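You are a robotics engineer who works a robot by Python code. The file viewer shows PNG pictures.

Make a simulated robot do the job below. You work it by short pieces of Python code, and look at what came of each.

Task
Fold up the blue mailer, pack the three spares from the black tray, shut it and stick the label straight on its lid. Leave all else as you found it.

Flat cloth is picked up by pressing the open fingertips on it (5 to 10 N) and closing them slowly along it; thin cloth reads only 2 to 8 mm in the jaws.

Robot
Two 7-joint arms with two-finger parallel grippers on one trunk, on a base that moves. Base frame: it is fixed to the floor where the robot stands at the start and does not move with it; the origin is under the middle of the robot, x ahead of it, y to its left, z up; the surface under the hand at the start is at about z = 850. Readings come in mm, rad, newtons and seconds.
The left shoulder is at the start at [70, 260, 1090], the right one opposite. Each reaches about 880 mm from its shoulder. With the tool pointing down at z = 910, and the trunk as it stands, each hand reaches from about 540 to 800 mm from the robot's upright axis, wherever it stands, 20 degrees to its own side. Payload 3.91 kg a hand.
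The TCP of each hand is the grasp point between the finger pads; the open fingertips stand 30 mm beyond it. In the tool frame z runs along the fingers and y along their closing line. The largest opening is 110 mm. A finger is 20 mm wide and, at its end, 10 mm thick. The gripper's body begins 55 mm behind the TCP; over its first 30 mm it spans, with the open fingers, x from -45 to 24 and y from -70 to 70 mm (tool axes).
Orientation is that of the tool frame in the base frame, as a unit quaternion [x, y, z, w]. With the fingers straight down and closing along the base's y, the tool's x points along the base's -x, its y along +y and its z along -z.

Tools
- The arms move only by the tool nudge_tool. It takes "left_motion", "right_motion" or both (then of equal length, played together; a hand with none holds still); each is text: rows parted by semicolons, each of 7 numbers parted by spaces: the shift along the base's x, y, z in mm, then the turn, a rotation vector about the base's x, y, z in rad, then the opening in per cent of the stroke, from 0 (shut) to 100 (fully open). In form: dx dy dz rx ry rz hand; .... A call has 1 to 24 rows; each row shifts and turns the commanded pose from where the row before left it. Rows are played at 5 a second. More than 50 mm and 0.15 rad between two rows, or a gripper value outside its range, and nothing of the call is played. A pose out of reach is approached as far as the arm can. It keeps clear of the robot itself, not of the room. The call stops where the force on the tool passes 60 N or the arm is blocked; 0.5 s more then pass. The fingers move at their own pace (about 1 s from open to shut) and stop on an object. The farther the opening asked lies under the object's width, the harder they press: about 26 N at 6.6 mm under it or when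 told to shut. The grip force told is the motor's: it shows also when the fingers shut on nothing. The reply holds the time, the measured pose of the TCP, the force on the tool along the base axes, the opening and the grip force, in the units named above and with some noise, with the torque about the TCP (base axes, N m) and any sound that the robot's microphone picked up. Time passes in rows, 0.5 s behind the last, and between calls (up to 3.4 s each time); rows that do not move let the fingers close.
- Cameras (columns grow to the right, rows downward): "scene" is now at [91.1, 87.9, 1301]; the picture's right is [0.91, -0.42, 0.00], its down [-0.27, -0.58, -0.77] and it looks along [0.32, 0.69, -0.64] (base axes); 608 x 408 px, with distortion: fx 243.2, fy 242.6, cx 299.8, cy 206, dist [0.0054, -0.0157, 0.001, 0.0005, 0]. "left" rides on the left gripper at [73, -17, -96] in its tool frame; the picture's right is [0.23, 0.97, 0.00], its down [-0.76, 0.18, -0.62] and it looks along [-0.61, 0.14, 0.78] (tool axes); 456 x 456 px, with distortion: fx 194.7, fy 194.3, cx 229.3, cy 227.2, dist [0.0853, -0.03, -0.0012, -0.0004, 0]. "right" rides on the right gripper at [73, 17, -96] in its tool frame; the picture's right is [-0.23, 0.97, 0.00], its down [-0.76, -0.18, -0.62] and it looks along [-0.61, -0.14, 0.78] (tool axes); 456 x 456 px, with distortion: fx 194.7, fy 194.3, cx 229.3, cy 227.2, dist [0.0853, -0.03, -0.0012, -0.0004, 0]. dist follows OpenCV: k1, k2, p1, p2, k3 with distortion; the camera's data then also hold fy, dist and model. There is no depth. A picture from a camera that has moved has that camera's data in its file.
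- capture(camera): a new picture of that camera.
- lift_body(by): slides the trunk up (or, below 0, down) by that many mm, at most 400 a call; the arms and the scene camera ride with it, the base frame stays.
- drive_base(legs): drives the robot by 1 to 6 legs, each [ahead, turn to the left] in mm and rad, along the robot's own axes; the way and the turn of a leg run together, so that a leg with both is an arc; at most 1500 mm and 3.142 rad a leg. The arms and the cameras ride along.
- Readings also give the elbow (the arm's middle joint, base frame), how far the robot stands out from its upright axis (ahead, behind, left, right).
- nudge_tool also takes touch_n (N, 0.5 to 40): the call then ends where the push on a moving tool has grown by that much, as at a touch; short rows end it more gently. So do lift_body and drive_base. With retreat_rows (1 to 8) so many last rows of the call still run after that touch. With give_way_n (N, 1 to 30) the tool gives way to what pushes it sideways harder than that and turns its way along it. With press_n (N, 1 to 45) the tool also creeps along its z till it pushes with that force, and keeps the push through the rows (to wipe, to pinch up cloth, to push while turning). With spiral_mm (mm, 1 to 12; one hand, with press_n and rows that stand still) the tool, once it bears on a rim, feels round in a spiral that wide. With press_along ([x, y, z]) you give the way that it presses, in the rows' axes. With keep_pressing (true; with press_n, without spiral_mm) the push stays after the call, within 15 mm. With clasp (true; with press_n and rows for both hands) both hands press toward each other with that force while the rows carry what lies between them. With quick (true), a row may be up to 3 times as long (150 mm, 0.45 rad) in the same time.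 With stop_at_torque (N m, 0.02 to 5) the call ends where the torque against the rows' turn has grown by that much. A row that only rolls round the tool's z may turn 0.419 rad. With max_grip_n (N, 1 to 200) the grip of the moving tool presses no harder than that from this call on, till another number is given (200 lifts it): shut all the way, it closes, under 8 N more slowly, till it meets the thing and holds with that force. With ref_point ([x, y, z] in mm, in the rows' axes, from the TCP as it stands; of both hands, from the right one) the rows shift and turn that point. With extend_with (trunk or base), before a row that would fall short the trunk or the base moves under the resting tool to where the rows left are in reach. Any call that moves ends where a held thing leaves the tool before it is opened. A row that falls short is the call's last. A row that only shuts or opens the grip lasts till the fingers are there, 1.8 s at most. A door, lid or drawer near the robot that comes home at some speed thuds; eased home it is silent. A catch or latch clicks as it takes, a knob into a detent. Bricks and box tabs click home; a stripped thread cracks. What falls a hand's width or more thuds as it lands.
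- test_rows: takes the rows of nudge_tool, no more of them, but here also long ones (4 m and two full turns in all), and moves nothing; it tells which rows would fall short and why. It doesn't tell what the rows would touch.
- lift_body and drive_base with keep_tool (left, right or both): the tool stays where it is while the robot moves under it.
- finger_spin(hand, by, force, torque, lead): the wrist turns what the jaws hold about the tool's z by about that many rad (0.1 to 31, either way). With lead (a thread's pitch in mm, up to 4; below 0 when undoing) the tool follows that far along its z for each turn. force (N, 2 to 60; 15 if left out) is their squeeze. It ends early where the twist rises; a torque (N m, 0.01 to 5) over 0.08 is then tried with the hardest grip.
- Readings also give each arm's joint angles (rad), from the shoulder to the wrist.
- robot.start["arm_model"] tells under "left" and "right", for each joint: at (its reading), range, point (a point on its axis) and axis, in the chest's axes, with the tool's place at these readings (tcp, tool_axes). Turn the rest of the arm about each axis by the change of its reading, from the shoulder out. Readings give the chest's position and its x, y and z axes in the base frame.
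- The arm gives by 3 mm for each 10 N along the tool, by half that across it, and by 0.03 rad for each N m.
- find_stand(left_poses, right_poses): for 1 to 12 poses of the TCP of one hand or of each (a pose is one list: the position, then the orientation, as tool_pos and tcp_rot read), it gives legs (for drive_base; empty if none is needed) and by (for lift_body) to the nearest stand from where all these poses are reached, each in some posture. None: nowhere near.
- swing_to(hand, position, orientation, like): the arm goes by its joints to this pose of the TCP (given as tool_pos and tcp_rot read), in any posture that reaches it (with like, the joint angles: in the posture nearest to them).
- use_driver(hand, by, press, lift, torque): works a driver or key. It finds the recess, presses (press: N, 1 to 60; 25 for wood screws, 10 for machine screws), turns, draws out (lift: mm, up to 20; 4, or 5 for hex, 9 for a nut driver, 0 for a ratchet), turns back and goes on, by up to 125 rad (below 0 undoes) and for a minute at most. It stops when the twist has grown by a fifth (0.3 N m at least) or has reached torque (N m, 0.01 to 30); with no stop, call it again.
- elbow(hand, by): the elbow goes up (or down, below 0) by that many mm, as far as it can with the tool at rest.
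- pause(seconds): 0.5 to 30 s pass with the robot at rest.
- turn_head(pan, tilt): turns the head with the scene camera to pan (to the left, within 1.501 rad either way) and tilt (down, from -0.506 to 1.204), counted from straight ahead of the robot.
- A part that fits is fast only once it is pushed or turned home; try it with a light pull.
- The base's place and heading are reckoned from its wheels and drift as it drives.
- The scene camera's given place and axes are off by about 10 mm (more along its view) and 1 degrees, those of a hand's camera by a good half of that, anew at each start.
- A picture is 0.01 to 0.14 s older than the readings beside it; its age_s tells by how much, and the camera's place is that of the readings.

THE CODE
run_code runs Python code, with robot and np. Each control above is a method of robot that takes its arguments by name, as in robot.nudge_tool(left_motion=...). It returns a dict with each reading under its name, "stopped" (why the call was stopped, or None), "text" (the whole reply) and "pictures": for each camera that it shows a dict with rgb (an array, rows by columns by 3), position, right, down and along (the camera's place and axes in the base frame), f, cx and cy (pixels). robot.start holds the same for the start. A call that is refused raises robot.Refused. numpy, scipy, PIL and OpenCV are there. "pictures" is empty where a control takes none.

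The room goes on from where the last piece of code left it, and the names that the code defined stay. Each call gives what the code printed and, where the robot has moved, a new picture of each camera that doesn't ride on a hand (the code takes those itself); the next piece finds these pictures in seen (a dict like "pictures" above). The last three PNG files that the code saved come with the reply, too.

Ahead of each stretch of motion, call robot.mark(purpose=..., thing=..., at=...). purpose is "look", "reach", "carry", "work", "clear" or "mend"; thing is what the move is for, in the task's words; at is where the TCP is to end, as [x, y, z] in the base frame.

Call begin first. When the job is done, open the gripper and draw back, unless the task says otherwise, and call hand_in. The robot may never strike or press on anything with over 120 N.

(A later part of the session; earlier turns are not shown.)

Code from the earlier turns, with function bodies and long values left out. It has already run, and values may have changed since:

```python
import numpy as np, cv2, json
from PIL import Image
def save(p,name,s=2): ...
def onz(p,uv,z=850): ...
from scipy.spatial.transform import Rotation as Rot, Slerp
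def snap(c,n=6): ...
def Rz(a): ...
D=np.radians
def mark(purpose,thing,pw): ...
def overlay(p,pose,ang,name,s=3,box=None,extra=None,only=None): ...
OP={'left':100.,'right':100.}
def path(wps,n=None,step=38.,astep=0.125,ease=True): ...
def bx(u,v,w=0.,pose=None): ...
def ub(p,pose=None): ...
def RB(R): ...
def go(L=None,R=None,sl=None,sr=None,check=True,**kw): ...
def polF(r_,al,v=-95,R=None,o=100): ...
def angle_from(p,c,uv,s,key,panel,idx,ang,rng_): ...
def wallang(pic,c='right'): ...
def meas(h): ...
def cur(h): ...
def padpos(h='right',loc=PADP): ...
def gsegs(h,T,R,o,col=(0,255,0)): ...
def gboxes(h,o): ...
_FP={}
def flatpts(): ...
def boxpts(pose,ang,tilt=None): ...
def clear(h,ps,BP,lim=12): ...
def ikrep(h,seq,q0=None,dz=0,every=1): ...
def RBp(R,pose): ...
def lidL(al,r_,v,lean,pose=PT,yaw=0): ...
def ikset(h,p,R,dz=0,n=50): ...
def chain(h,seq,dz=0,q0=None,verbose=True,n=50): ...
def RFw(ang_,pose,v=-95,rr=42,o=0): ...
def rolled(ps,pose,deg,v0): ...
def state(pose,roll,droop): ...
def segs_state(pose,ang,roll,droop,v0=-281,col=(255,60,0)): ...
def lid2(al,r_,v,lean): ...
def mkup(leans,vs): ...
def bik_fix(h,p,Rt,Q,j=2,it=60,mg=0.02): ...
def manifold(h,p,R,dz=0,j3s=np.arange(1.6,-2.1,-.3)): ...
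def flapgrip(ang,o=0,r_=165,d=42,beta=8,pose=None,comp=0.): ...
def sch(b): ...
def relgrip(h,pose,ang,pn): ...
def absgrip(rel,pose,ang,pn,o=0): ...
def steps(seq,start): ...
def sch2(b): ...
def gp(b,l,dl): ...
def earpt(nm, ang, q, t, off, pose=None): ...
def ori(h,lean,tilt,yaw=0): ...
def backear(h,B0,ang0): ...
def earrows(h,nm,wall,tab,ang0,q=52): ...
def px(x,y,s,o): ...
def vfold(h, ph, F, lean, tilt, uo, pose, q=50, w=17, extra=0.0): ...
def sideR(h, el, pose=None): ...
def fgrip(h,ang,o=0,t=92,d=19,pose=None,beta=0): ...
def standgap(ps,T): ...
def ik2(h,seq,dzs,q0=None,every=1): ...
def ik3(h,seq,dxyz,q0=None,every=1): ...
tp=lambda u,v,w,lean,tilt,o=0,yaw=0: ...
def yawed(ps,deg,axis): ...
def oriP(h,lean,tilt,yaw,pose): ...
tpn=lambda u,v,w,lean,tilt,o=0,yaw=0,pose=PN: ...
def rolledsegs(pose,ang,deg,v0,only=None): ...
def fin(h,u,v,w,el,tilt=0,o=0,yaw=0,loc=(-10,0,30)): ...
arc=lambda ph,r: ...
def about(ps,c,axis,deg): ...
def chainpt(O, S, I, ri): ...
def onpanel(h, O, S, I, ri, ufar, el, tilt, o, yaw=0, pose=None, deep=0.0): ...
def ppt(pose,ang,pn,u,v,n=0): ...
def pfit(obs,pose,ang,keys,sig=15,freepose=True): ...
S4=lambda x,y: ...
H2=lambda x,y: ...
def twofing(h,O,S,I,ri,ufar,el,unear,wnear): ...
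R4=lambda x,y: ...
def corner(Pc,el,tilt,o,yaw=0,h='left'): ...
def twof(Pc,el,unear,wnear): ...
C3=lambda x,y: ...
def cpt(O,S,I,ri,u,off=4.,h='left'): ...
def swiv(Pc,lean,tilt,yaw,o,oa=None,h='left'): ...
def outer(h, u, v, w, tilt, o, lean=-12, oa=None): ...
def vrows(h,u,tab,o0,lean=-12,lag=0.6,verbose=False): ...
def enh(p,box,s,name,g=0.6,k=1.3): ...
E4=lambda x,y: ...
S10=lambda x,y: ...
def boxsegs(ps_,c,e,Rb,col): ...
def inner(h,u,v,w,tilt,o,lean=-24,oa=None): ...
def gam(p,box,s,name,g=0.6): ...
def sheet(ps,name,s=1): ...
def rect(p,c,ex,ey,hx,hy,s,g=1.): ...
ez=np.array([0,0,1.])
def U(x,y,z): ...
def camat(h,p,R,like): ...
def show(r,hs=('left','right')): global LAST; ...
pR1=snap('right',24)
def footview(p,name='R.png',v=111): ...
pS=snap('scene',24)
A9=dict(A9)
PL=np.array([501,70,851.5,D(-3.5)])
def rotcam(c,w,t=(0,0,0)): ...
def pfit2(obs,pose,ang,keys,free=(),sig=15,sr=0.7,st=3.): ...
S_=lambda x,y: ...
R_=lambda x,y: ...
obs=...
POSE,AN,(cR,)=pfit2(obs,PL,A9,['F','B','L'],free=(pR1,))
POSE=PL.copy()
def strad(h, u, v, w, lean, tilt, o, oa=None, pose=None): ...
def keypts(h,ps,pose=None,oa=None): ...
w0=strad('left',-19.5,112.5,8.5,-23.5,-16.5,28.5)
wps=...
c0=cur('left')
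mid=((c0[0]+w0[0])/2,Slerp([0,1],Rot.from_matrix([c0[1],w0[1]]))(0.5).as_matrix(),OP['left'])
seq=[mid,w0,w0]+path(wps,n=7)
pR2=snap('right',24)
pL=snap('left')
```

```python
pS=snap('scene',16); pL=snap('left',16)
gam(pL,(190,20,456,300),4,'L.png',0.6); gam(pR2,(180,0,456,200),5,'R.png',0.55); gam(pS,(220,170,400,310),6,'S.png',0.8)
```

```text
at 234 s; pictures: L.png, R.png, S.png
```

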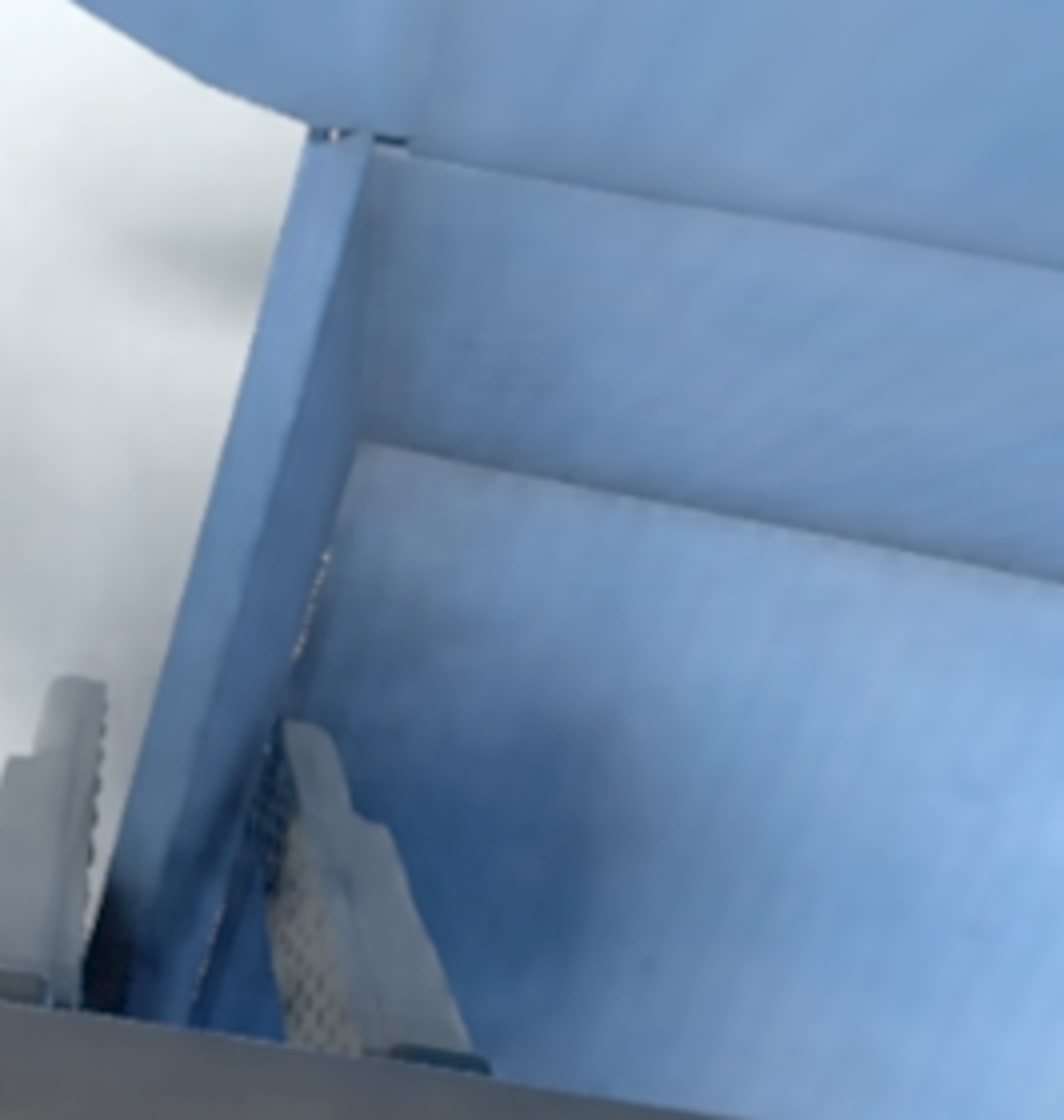

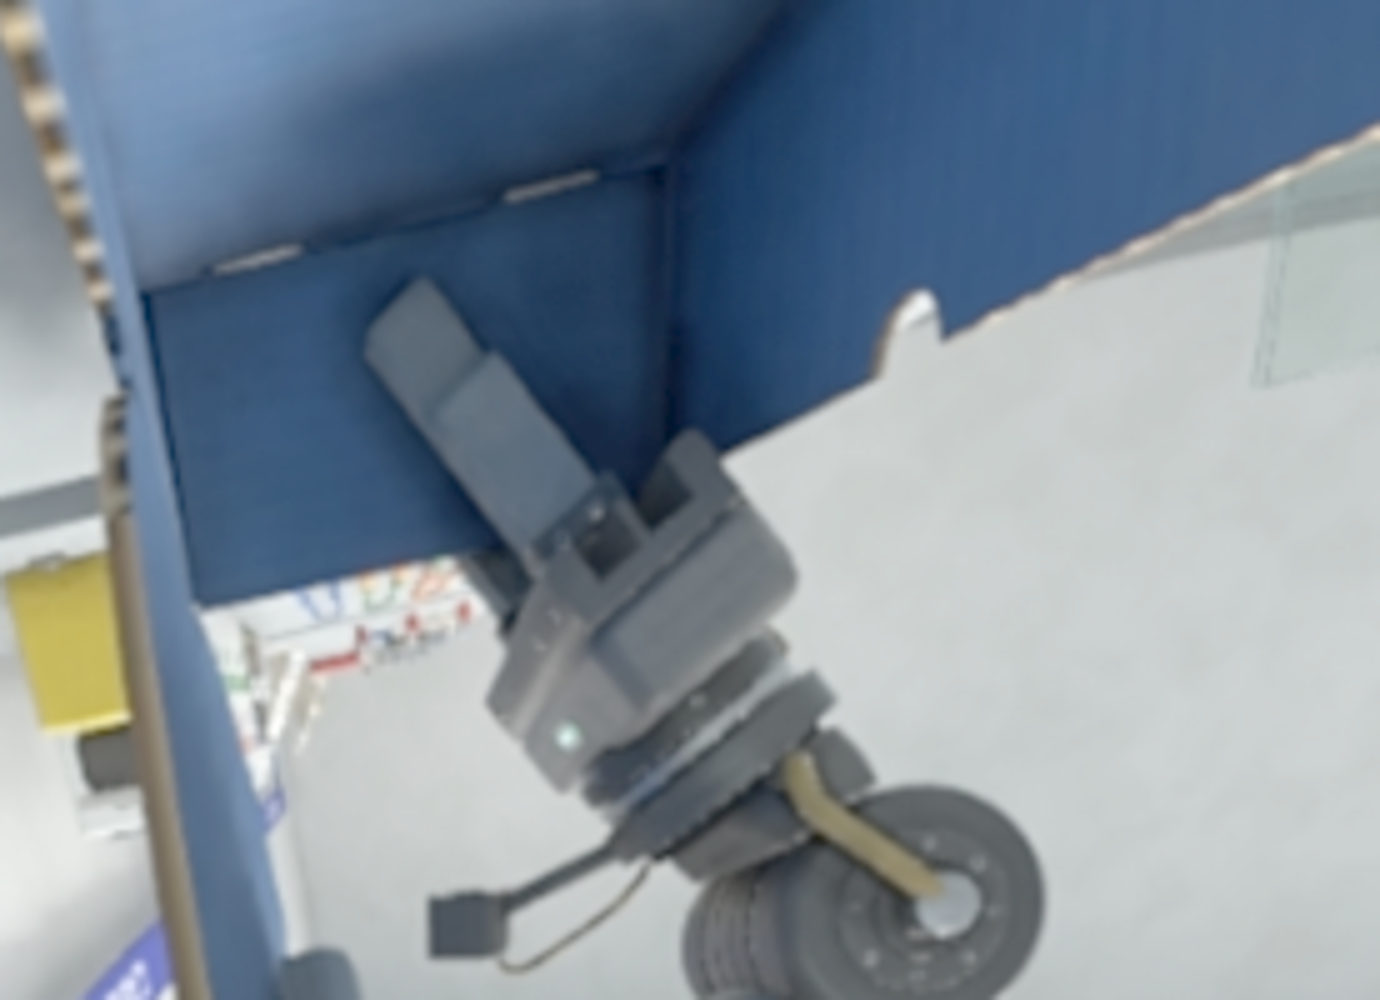

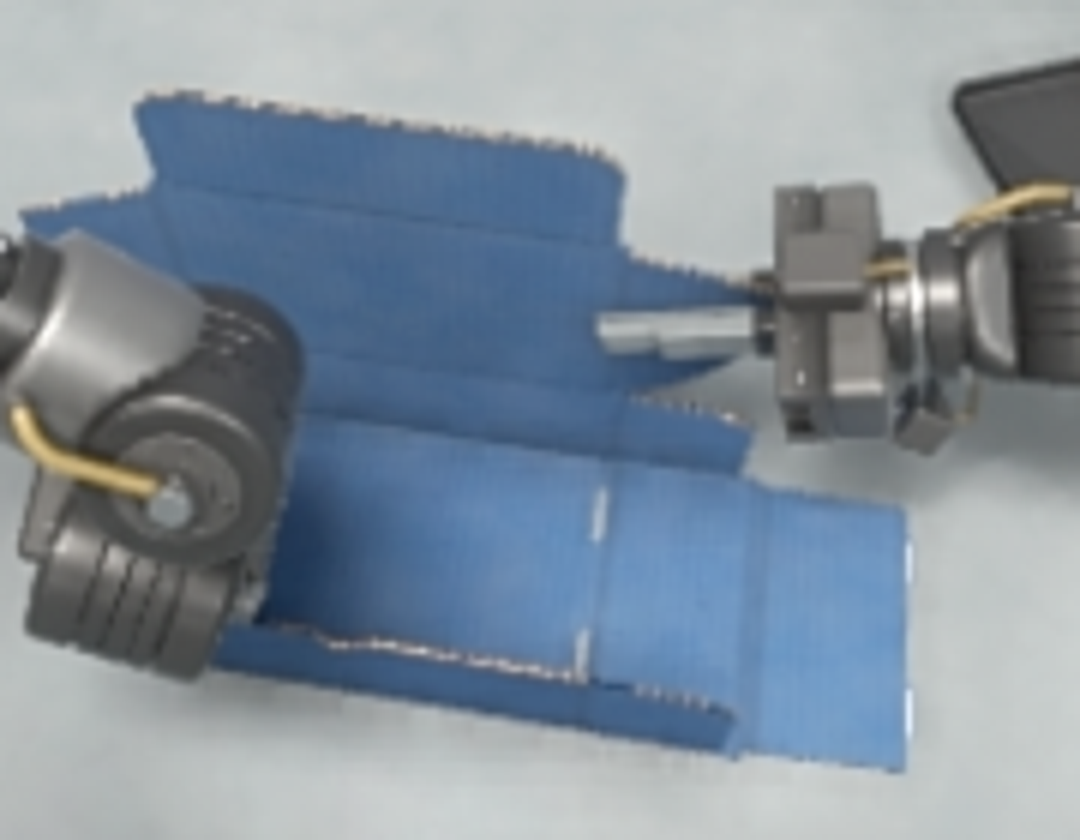

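```python
L_=lambda x,y:px(x,y,4,(190,20))
obs=[(pL,L_(360,441),'base',(75.4,111,1.4)),(pL,L_(410,153),'B',(153.3,108,1.4)),(pL,L_(313,602),'Il',(40,278.9,-1.4)),(pL,L_(205,950),'Il',(-40,278.9,-1.4)),(pL,L_(307,132),'Ol',(77,197.5,-1.4))]
PL2,_,_=pfit2(obs,np.array([520,70,851.5,D(-8)]),{**A9,'F':90},['B'],sig=2)
S_=lambda x,y:px(x,y,6,(220,170))
obs=[(pS,S_(906,509),'Ir',(69.5,-277.8)),(pS,S_(904,770),'Ir',(-69.5,-277.8)),(pS,S_(599,513),'base',(40,-112.5)),(pS,S_(585,682),'F',(-152.7,-116.5)),(pS,S_(700,698),'eFr',(-148.2,-164.5)),(pS,S_(157,180),'L',(303.2,108)),(pS,S_(620,244),'L',(303.2,-108)),(pS,S_(612,456),'base',(76.8,-119)),(pS,S_(738,758),'Or',(-77,-196.6))]
PS,AN,_=pfit2(obs,PL2,{**A9,'F':90},['F','B','L'])
print(keypts('left',meas('left'),PL2,31.3/1.1)); print(keypts('left',meas('left'),PS,31.3/1.1))
print((Rz(PL2[3]).T@meas('left')[1]).round(3))
```

```text
pfit [512.8  62.8 851.5] yaw -5.53 {'B': 89.8} cam [] res [5.6 1.9 6.3 6.3 5.4]
pfit [522.9  73.4 851.5] yaw -6.10 {'F': 89.8, 'B': 90.9, 'L': 1.7} cam [] res [1.2 0.9 0.6 0.8 1.6 0.3 1.5 0.9 0.7]
tip [  5.  118.2  19.7] low 17.0 | blk@I [-73.1  83.1] blkIn [-73.  95.  78.] | rail@I [-51.   87.1] | outer@top [-15.1 133.6  78. ]
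tip [ -5.1 106.6  19.7] low 17.0 | blk@I [-83.6  86.6] blkIn [-82.  83.  78.] | rail@I [-61.5  90.5] | outer@top [-25.3 121.8  78. ]
[[ 0.859  0.028  0.511]
 [-0.117 -0.961  0.25 ]
 [ 0.498 -0.275 -0.822]]
at 234 s; pictures: none, as the robot has not moved
```

```python
POSE=PS.copy()
m=meas('left'); e_u=Rz(POSE[3])[:,0]; e_v=Rz(POSE[3])[:,1]
tipW=m[0]+m[1]@np.array([-10,15.6,30])
def mv(ps,du=0,dv=0,dw=0,o=None): 
    return (ps[0]+Rz(POSE[3])@np.array([du,dv,dw],float),ps[1],ps[2] if o is None else o)
e=about(m,tipW,ez,-1.5)
wps=[cur('left'),mv(m,2,0,6),mv(about(m,tipW,ez,-.7),12,0,9),mv(e,31,0.5,8)]
seq=path(wps,n=8)
print(steps(seq,cur('left')))
mark('mend','mailer left wall: shift the grip along it to press its top',seq[-1][0])
r=go(L=seq)
pR2=snap('right',16); gam(pR2,(180,0,456,200),5,'R.png',0.55); pL=snap('left'); save(pL,'L.png')
pS=snap('scene',12); gam(pS,(220,170,400,310),6,'S.png',0.8)
```

```text
(np.float64(5.881718427821029), 0.008958862158551652)
t 236.2 stopped: None chest z 1420.1
  L [552.3 184.8 912.5] z [ 0.537  0.183 -0.824] y [-0.09  -0.958 -0.272] F [-3.3  2.7  2.3] M [-0.1   0.04 -0.06] op 31.9 2.3 q [ 1.23  0.22 -2.2   1.73 -1.15 -1.01 -0.11]
  R [ 571.   -67.5 1015. ] z [ 0.075  0.963 -0.26 ] y [-0.997  0.068 -0.035] F [ 2.9 -2.7  5.6] M [-0.09 -0.16 -0.42] op 3.4 26.4 q [ 0.64  0.6  -1.08  1.5  -0.6   0.4   0.53]
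at 236 s; pictures: scene, R.png, L.png, S.png
```

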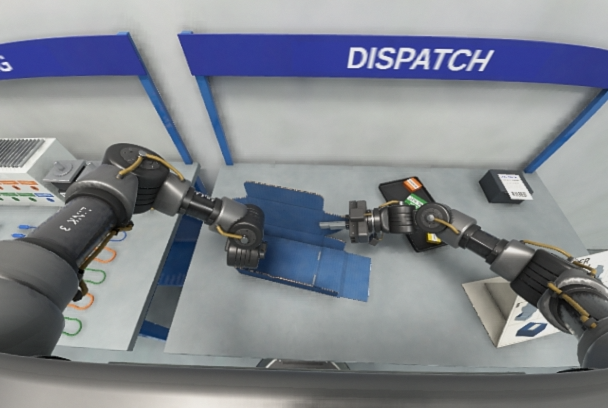

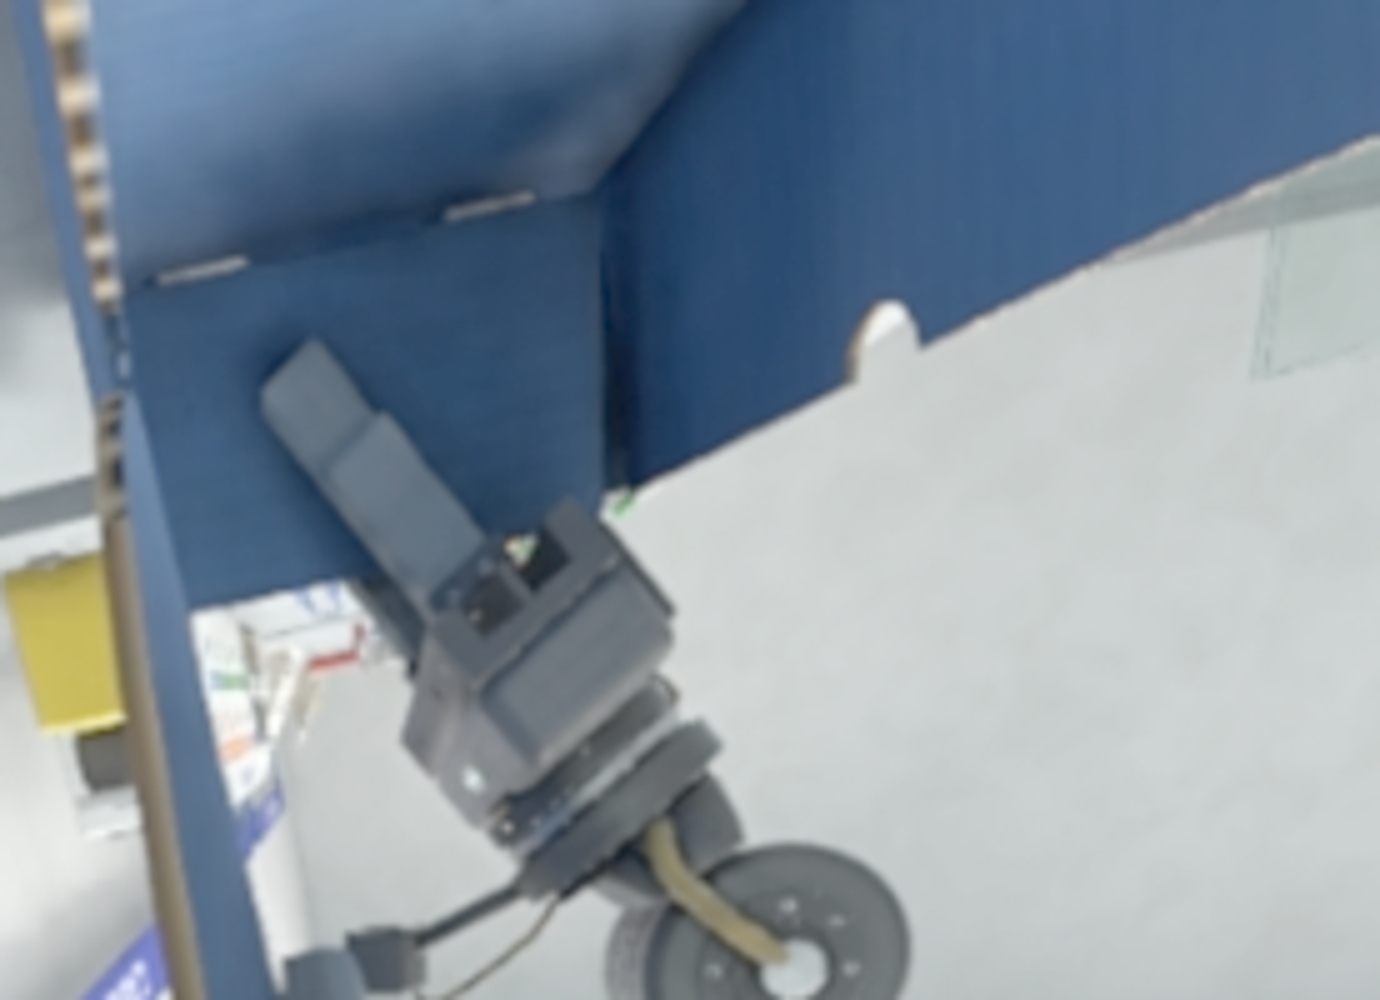

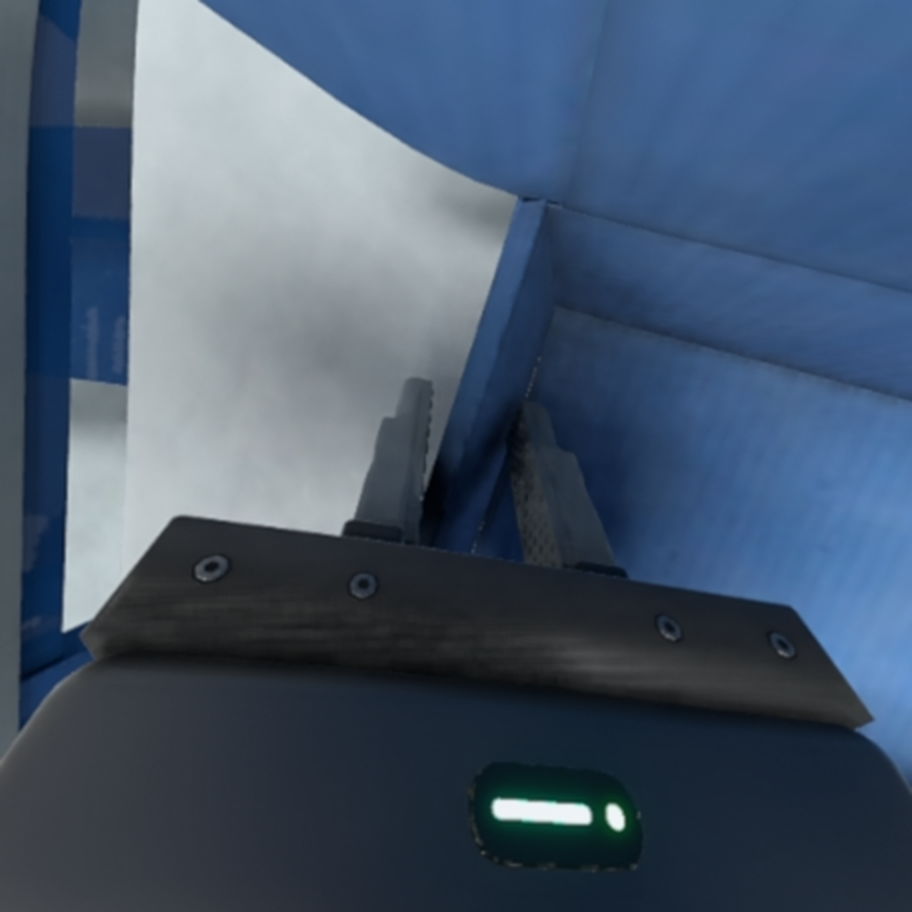

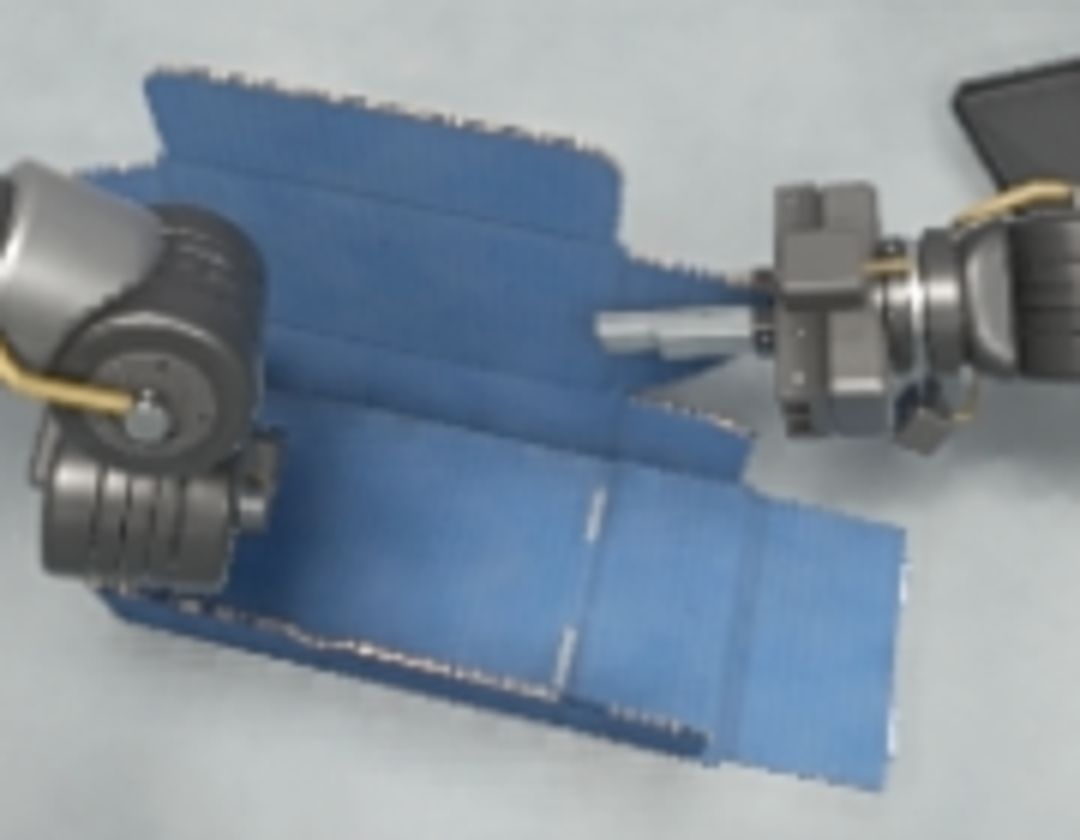

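```python
obs=[(pS,S_(906,531),'Ir',(69.5,-277.8)),(pS,S_(882,791),'Ir',(-69.5,-277.8)),(pS,S_(596,513),'base',(40,-112.5)),(pS,S_(566,655),'base',(-40,-112.5)),(pS,S_(558,696),'F',(-152.7,-116.5)),(pS,S_(676,720),'eFr',(-148.2,-164.5)),(pS,S_(168,157),'L',(303.2,108)),(pS,S_(620,244),'L',(303.2,-108)),(pS,S_(612,457),'base',(76.8,-119)),(pS,S_(720,763),'Or',(-77,-196.6)),(pS,S_(124,617),'base',(-76.8,119)),
(pR2,R_(203,270),'Il',(40,278.9,-1.4)),(pR2,R_(490,205),'Il',(-40,278.9,-1.4)),(pR2,R_(852,381),'F',(-152.7,12,1.4)),(pR2,R_(922,348),'F',(-152.7,-12,1.4)),(pR2,R_(637,489),'F',(-152.7,116.5,1.4))]
PS,AN,(cR,)=pfit2(obs,PS,{**A9,'F':86},['F','B','L'],free=(pR2,))
POSE=PS.copy()
print(keypts('left',meas('left'),PS,31.9/1.1)); print((Rz(PS[3]).T@meas('left')[1]).round(3))
m=meas('left')
ex_=[(m[0]+m[1]@np.array(a_),m[0]+m[1]@np.array(b_),(0,255,0)) for a_,b_ in [((-45,20,-57),(-45,-20,-57)),((-45,20,-57),(-45,20,-90)),((-45,-20,-57),(-45,-20,-90)),((-24,60,-55),(-24,-60,-55)),((-24,60,-55),(24,60,-55)),((-10,26,30),(10,26,30)),((-10,26,30),(-10,26,0))]]
c2=dict(cR); a_=cR['rgb'].astype(float)/255; c2['rgb']=((a_/a_.max())**.55*255).astype(np.uint8)
overlay(c2,PS,AN,'R.png',8,(200,20,350,160),extra=ex_,only=['F','Il','Sl','eFl'])
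```

```text
pfit [531.7  77.1 851.5] yaw -10.36 {'F': 83.2, 'B': 91.0, 'L': 2.1} cam [ 0.  -0.2 -0.2  3.8 -0.6 -3.1] res [1.2 0.9 0.5 0.3 0.8 2.  0.1 1.5 1.1 0.7 0.7 0.1 0.4 1.1 0.8 1.5]
tip [  8.4 103.2  27. ] low 24.3 | blk@I [-70.9  95.8] blkIn [-68.  76.  85.] | rail@I [-48.7  99.5] | outer@top [ -8.1 120.6  78. ]
[[ 0.865  0.084  0.495]
 [-0.065 -0.959  0.277]
 [ 0.498 -0.272 -0.824]]
at 236 s; pictures: R.png
```

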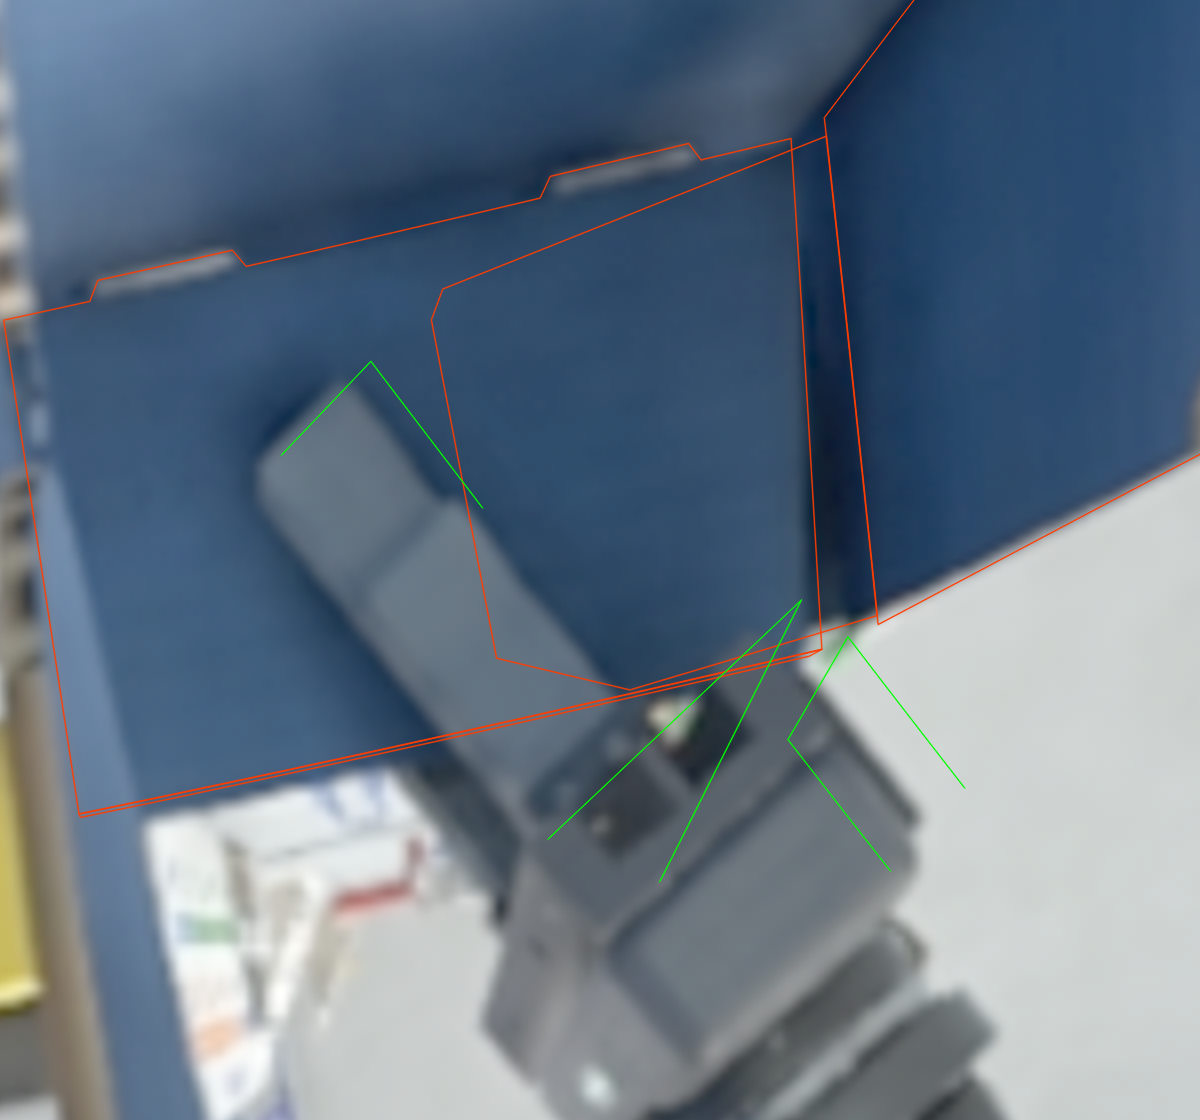

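```python
m=meas('left'); tipW=m[0]+m[1]@np.array([-10,15.9,30])
e=mv(about(m,tipW,ez,-4),0,0,-3,o=10)
seq=path([(cur('left')[0],cur('left')[1],10),e],n=3,ease=False)+[e]*8
mark('work','mailer left wall: press its top down so that the tabs drop in',e[0]+[0,0,-10])
r=go(L=seq,press_n=40,press_along=[0,0,-1],max_grip_n=7)
pR3=snap('right',16)
def footview(p,name='R.png',v=111,pose=None):
    pose=POSE if pose is None else pose; eu_=Rz(pose[3])[:,0]
    A_=rect(p,bx(0,v,47,pose),-eu_,-ez,90,55,7,0.6)
    B_=rect(p,bx(40,v,4,pose),-eu_,-ez,45,10,14,0.7)
    C_=rect(p,bx(-40,v,4,pose),-eu_,-ez,45,10,14,0.7)
    Image.fromarray(np.vstack([A_,B_,C_])).save(name)
footview(rotcam(pR3,[0,-.2,-.2],[3.8,-.6,-3.1]))
print(keypts('left',meas('left'),PS,LAST['left_opening']/1.1))
```

```text
t 239.0 stopped: None chest z 1421.4
  L [553.  184.5 897.3] z [ 0.518  0.153 -0.842] y [-0.169 -0.946 -0.276] F [ 0.4  8.3 35.8] M [0.26 1.86 0.05] op 34.0 8.5 q [ 1.24  0.23 -2.26  1.7  -0.98 -0.96 -0.3 ]
  R [ 568.5  -67.2 1015.6] z [ 0.079  0.963 -0.26 ] y [-0.997  0.071 -0.038] F [ 2.1 -2.2  2.8] M [ 0.01 -0.21 -0.45] op 3.0 26.2 q [ 0.64  0.6  -1.09  1.49 -0.6   0.4   0.52]
tip [  7.4 101.7  11.2] low 8.5 | blk@I [-68.2  82. ] blkIn [-68.  81.  72.] | rail@I [-45.9  85.2] | outer@top [-14.1 117.8  78. ]
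at 239 s; pictures: scene, R.png
```

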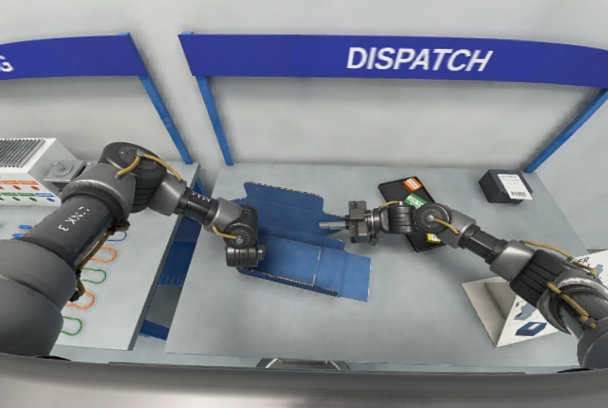

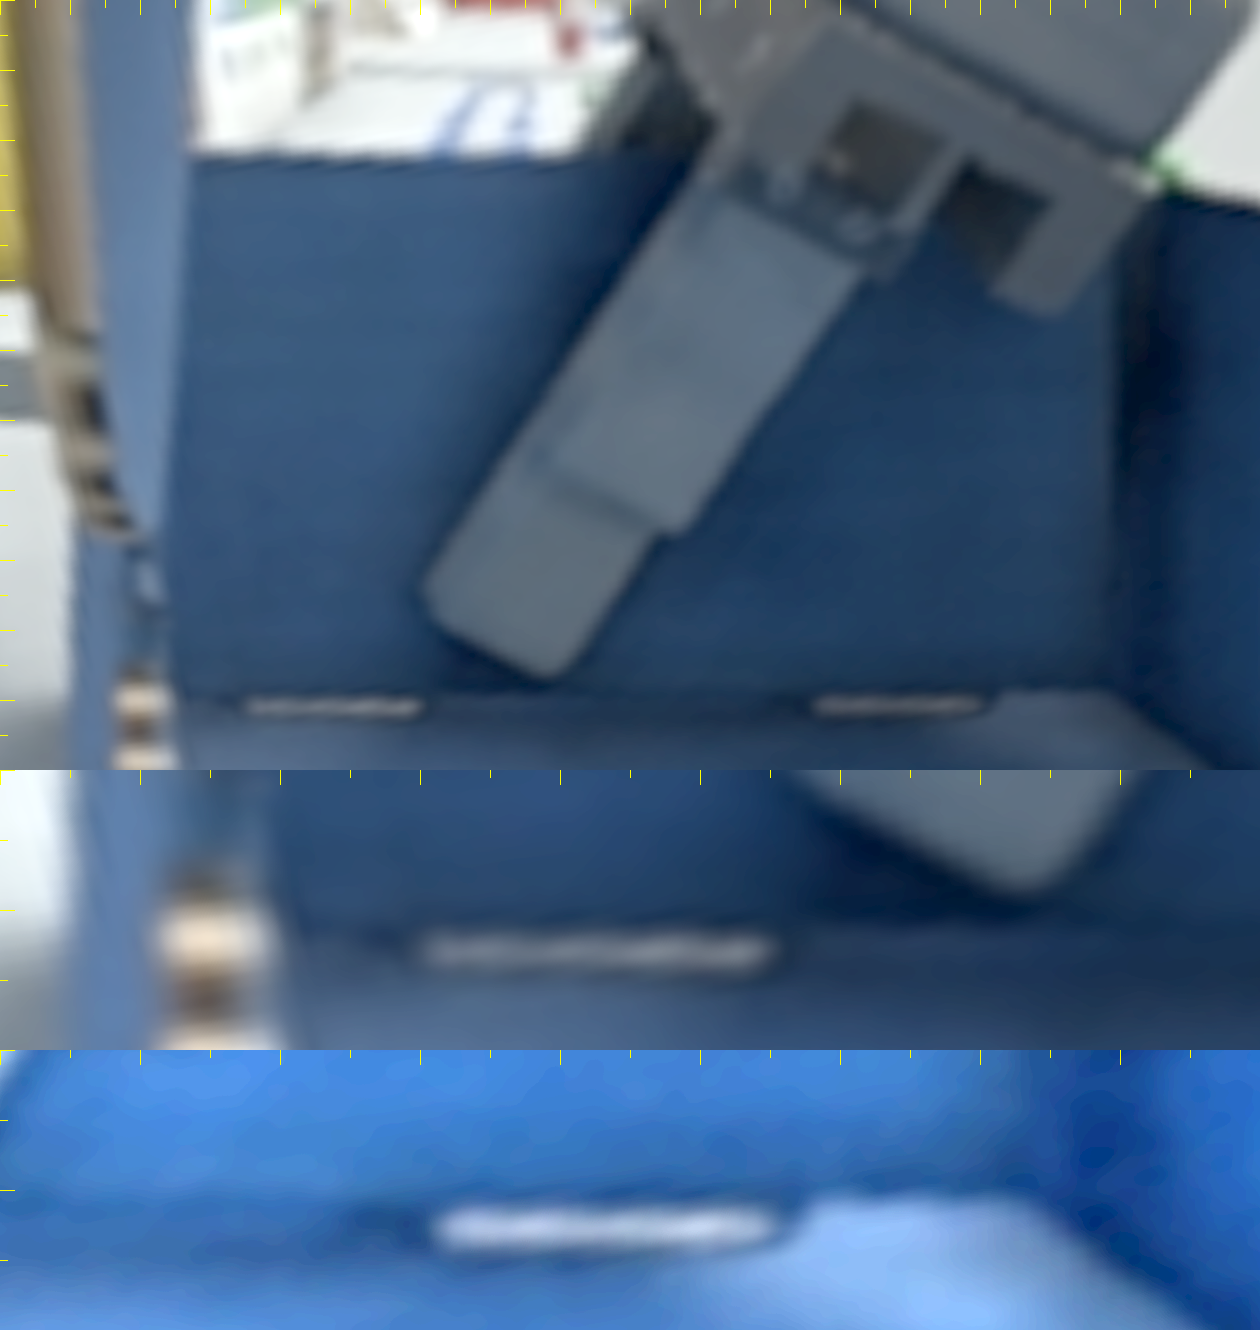

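```python
c0=cur('left')
e=mv(c0,0,1.0,4,o=0)
seq=[mv(c0,0,.5,2,o=0),e,e,e,e]
mark('work','mailer left wall: press the inner wall out against the ears',e[0])
r=go(L=seq,max_grip_n=200)
pR3=snap('right',16); footview(rotcam(pR3,[0,-.2,-.2],[3.8,-.6,-3.1]))
print(keypts('left',meas('left'),PS,LAST['left_opening']/1.1))
pL=snap('left',12); gam(pL,(205,80,325,290),5,'L.png')
```

```text
t 240.5 stopped: None chest z 1421.9
  L [554.  188.8 899. ] z [ 0.513  0.136 -0.847] y [-0.164 -0.954 -0.252] F [ 1.9 13.6 28.8] M [-0.49  1.75  0.21] op 24.6 26.5 q [ 1.22  0.29 -2.21  1.72 -0.94 -0.98 -0.38]
  R [ 568.7  -67.5 1015.6] z [ 0.076  0.963 -0.257] y [-0.997  0.07  -0.034] F [ 1.3 -4.7  4.1] M [ 0.08 -0.16 -0.37] op 3.0 26.3 q [ 0.64  0.6  -1.09  1.49 -0.6   0.41  0.52]
tip [  7.6 109.9  14.3] low 11.8 | blk@I [-68.   82.3] blkIn [-68.  85.  75.] | rail@I [-45.8  85.5] | outer@top [-13.8 118.5  78. ]
at 241 s; pictures: scene, R.png, L.png
```

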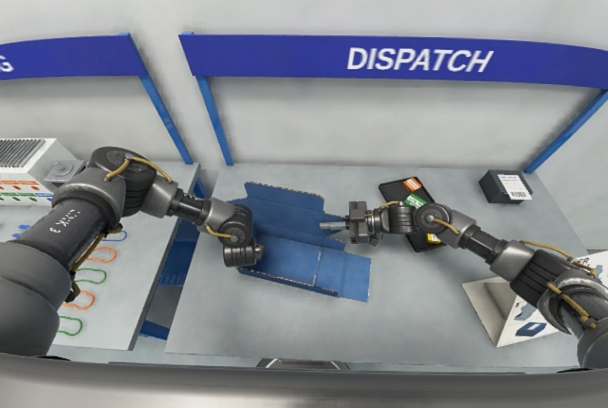

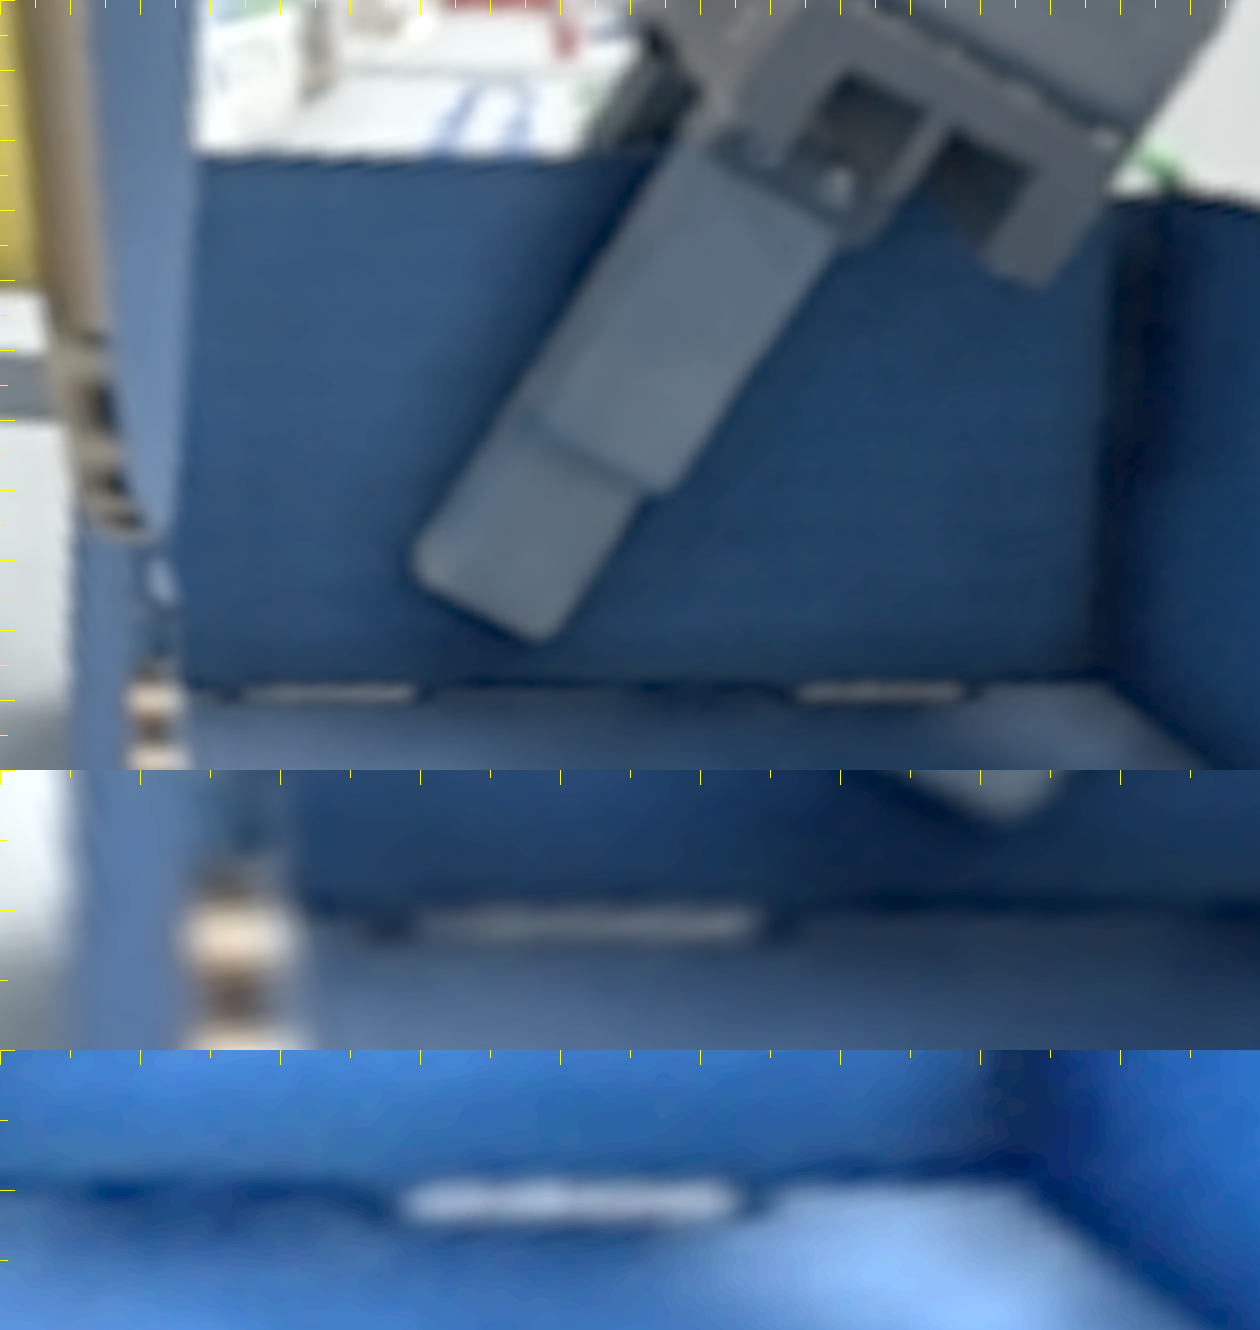

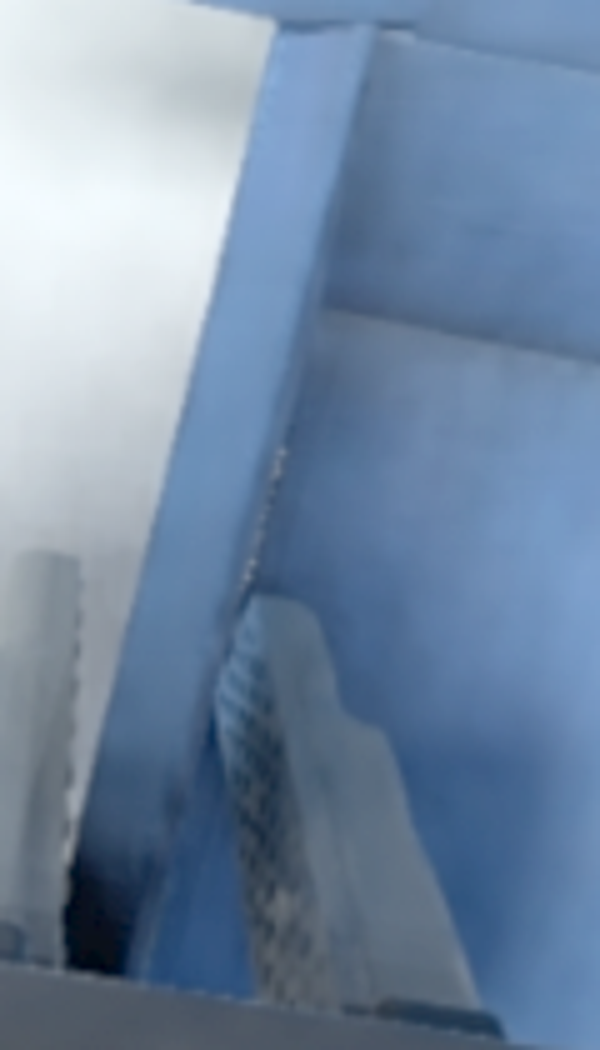

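```python
pL=snap('left',40); pR3=snap('right',40)
a_=onz(pL,px(282,455,5,(205,80)),852.9)[0]; b_=onz(pL,px(245,592,5,(205,80)),852.9)[0]
ex=(a_-b_)/np.linalg.norm(a_-b_); ey=np.cross(ex,ez)
print(ub(pL['position']),ub(a_),ub(b_))
I1=rect(pL,(a_+b_)/2,ex,ey,30,9,20,0.7)
c3=rotcam(pR3,[0,-.2,-.2],[3.8,-.6,-3.1]); eu_=Rz(POSE[3])[:,0]
I2=rect(c3,bx(43,111,3),-eu_,-ez,22,6,27,0.7)[:,:1188]; I3=rect(c3,bx(-37,111,3),-eu_,-ez,22,6,27,0.7)[:,:1188]
Image.fromarray(np.vstack([I1[:,:1188],I2,I3])).save('L.png')
```

```text
[ 17.827  99.617 166.8  ] [ 42.673 102.633   1.4  ] [ 20.23  103.374   1.4  ]
at 241 s; pictures: L.png
```

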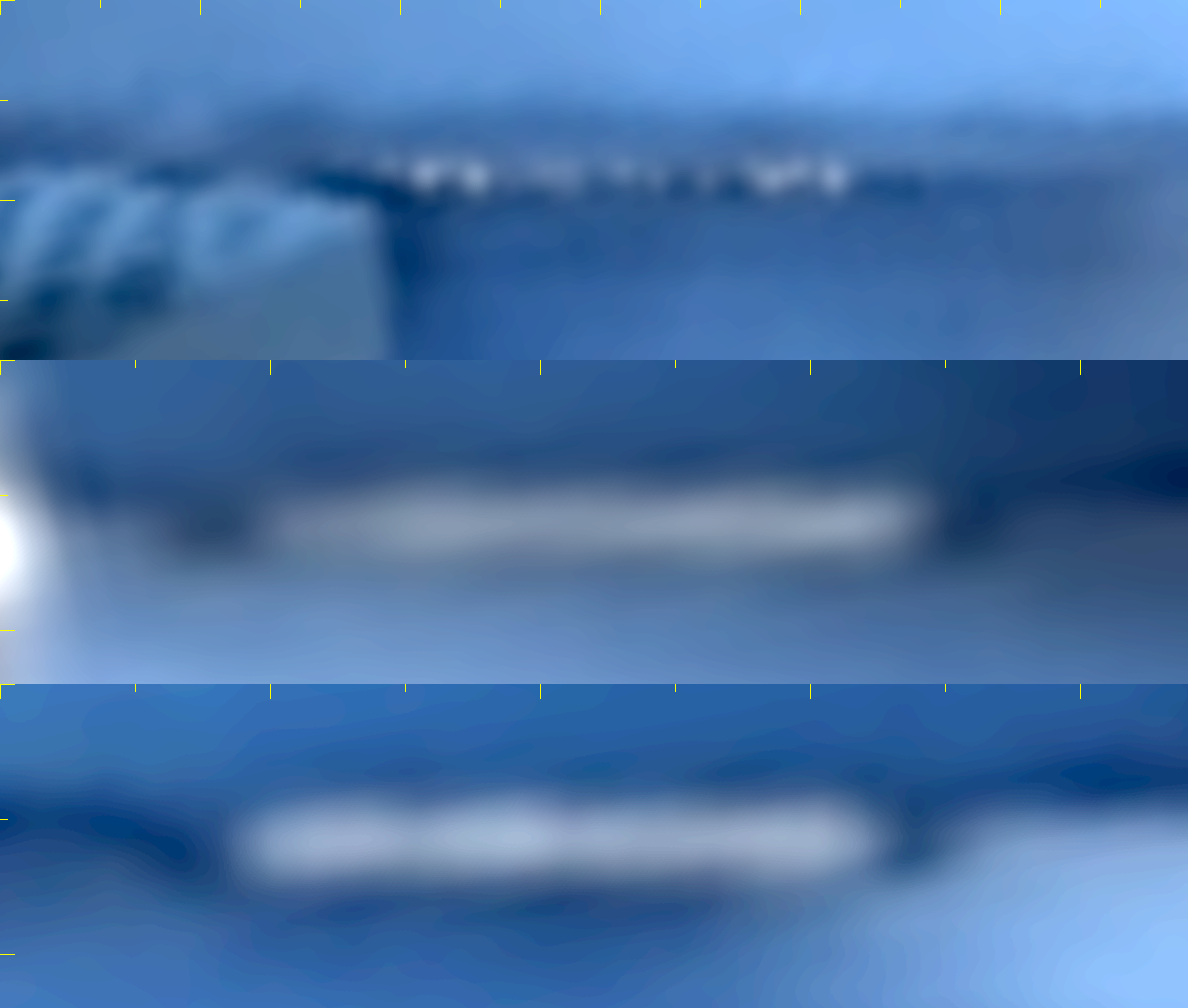

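```python
c0=cur('left')
up=mv(c0,0,3.2,6.5,o=0)
seq=[mv(c0,0,1.6,3.5,o=0),up,up,up,mv(up,0,0,-3),mv(up,0,0,-6),mv(up,0,0,-9),mv(up,0,0,-11),mv(up,0,0,-11)]
mark('work','mailer left wall: press the inner wall out against the ears and its top down',seq[-1][0])
r=go(L=seq)
pR3=snap('right',30); c3=rotcam(pR3,[0,-.2,-.2],[3.8,-.6,-3.1]); footview(c3)
print(keypts('left',meas('left'),PS,LAST['left_opening']/1.1))
pL=snap('left',20); gam(pL,(205,80,325,290),5,'L.png')
```

```text
t 242.4 stopped: None chest z 1422.1
  L [554.  188.8 899.1] z [ 0.514  0.129 -0.848] y [-0.168 -0.954 -0.247] F [-1.5  9.  37.9] M [-0.55  1.92  0.12] op 24.4 24.3 q [ 1.19  0.32 -2.15  1.71 -0.93 -1.   -0.45]
  R [ 568.2  -67.5 1015.6] z [ 0.079  0.963 -0.258] y [-0.997  0.071 -0.041] F [ 2.9 -2.   4. ] M [ 0.03 -0.21 -0.39] op 3.0 26.0 q [ 0.64  0.6  -1.09  1.49 -0.6   0.41  0.52]
tip [  7.6 109.8  14.5] low 12.0 | blk@I [-68.1  82.2] blkIn [-68.  86.  75.] | rail@I [-45.8  85.4] | outer@top [-13.8 118.6  78. ]
at 242 s; pictures: scene, R.png, L.png
```

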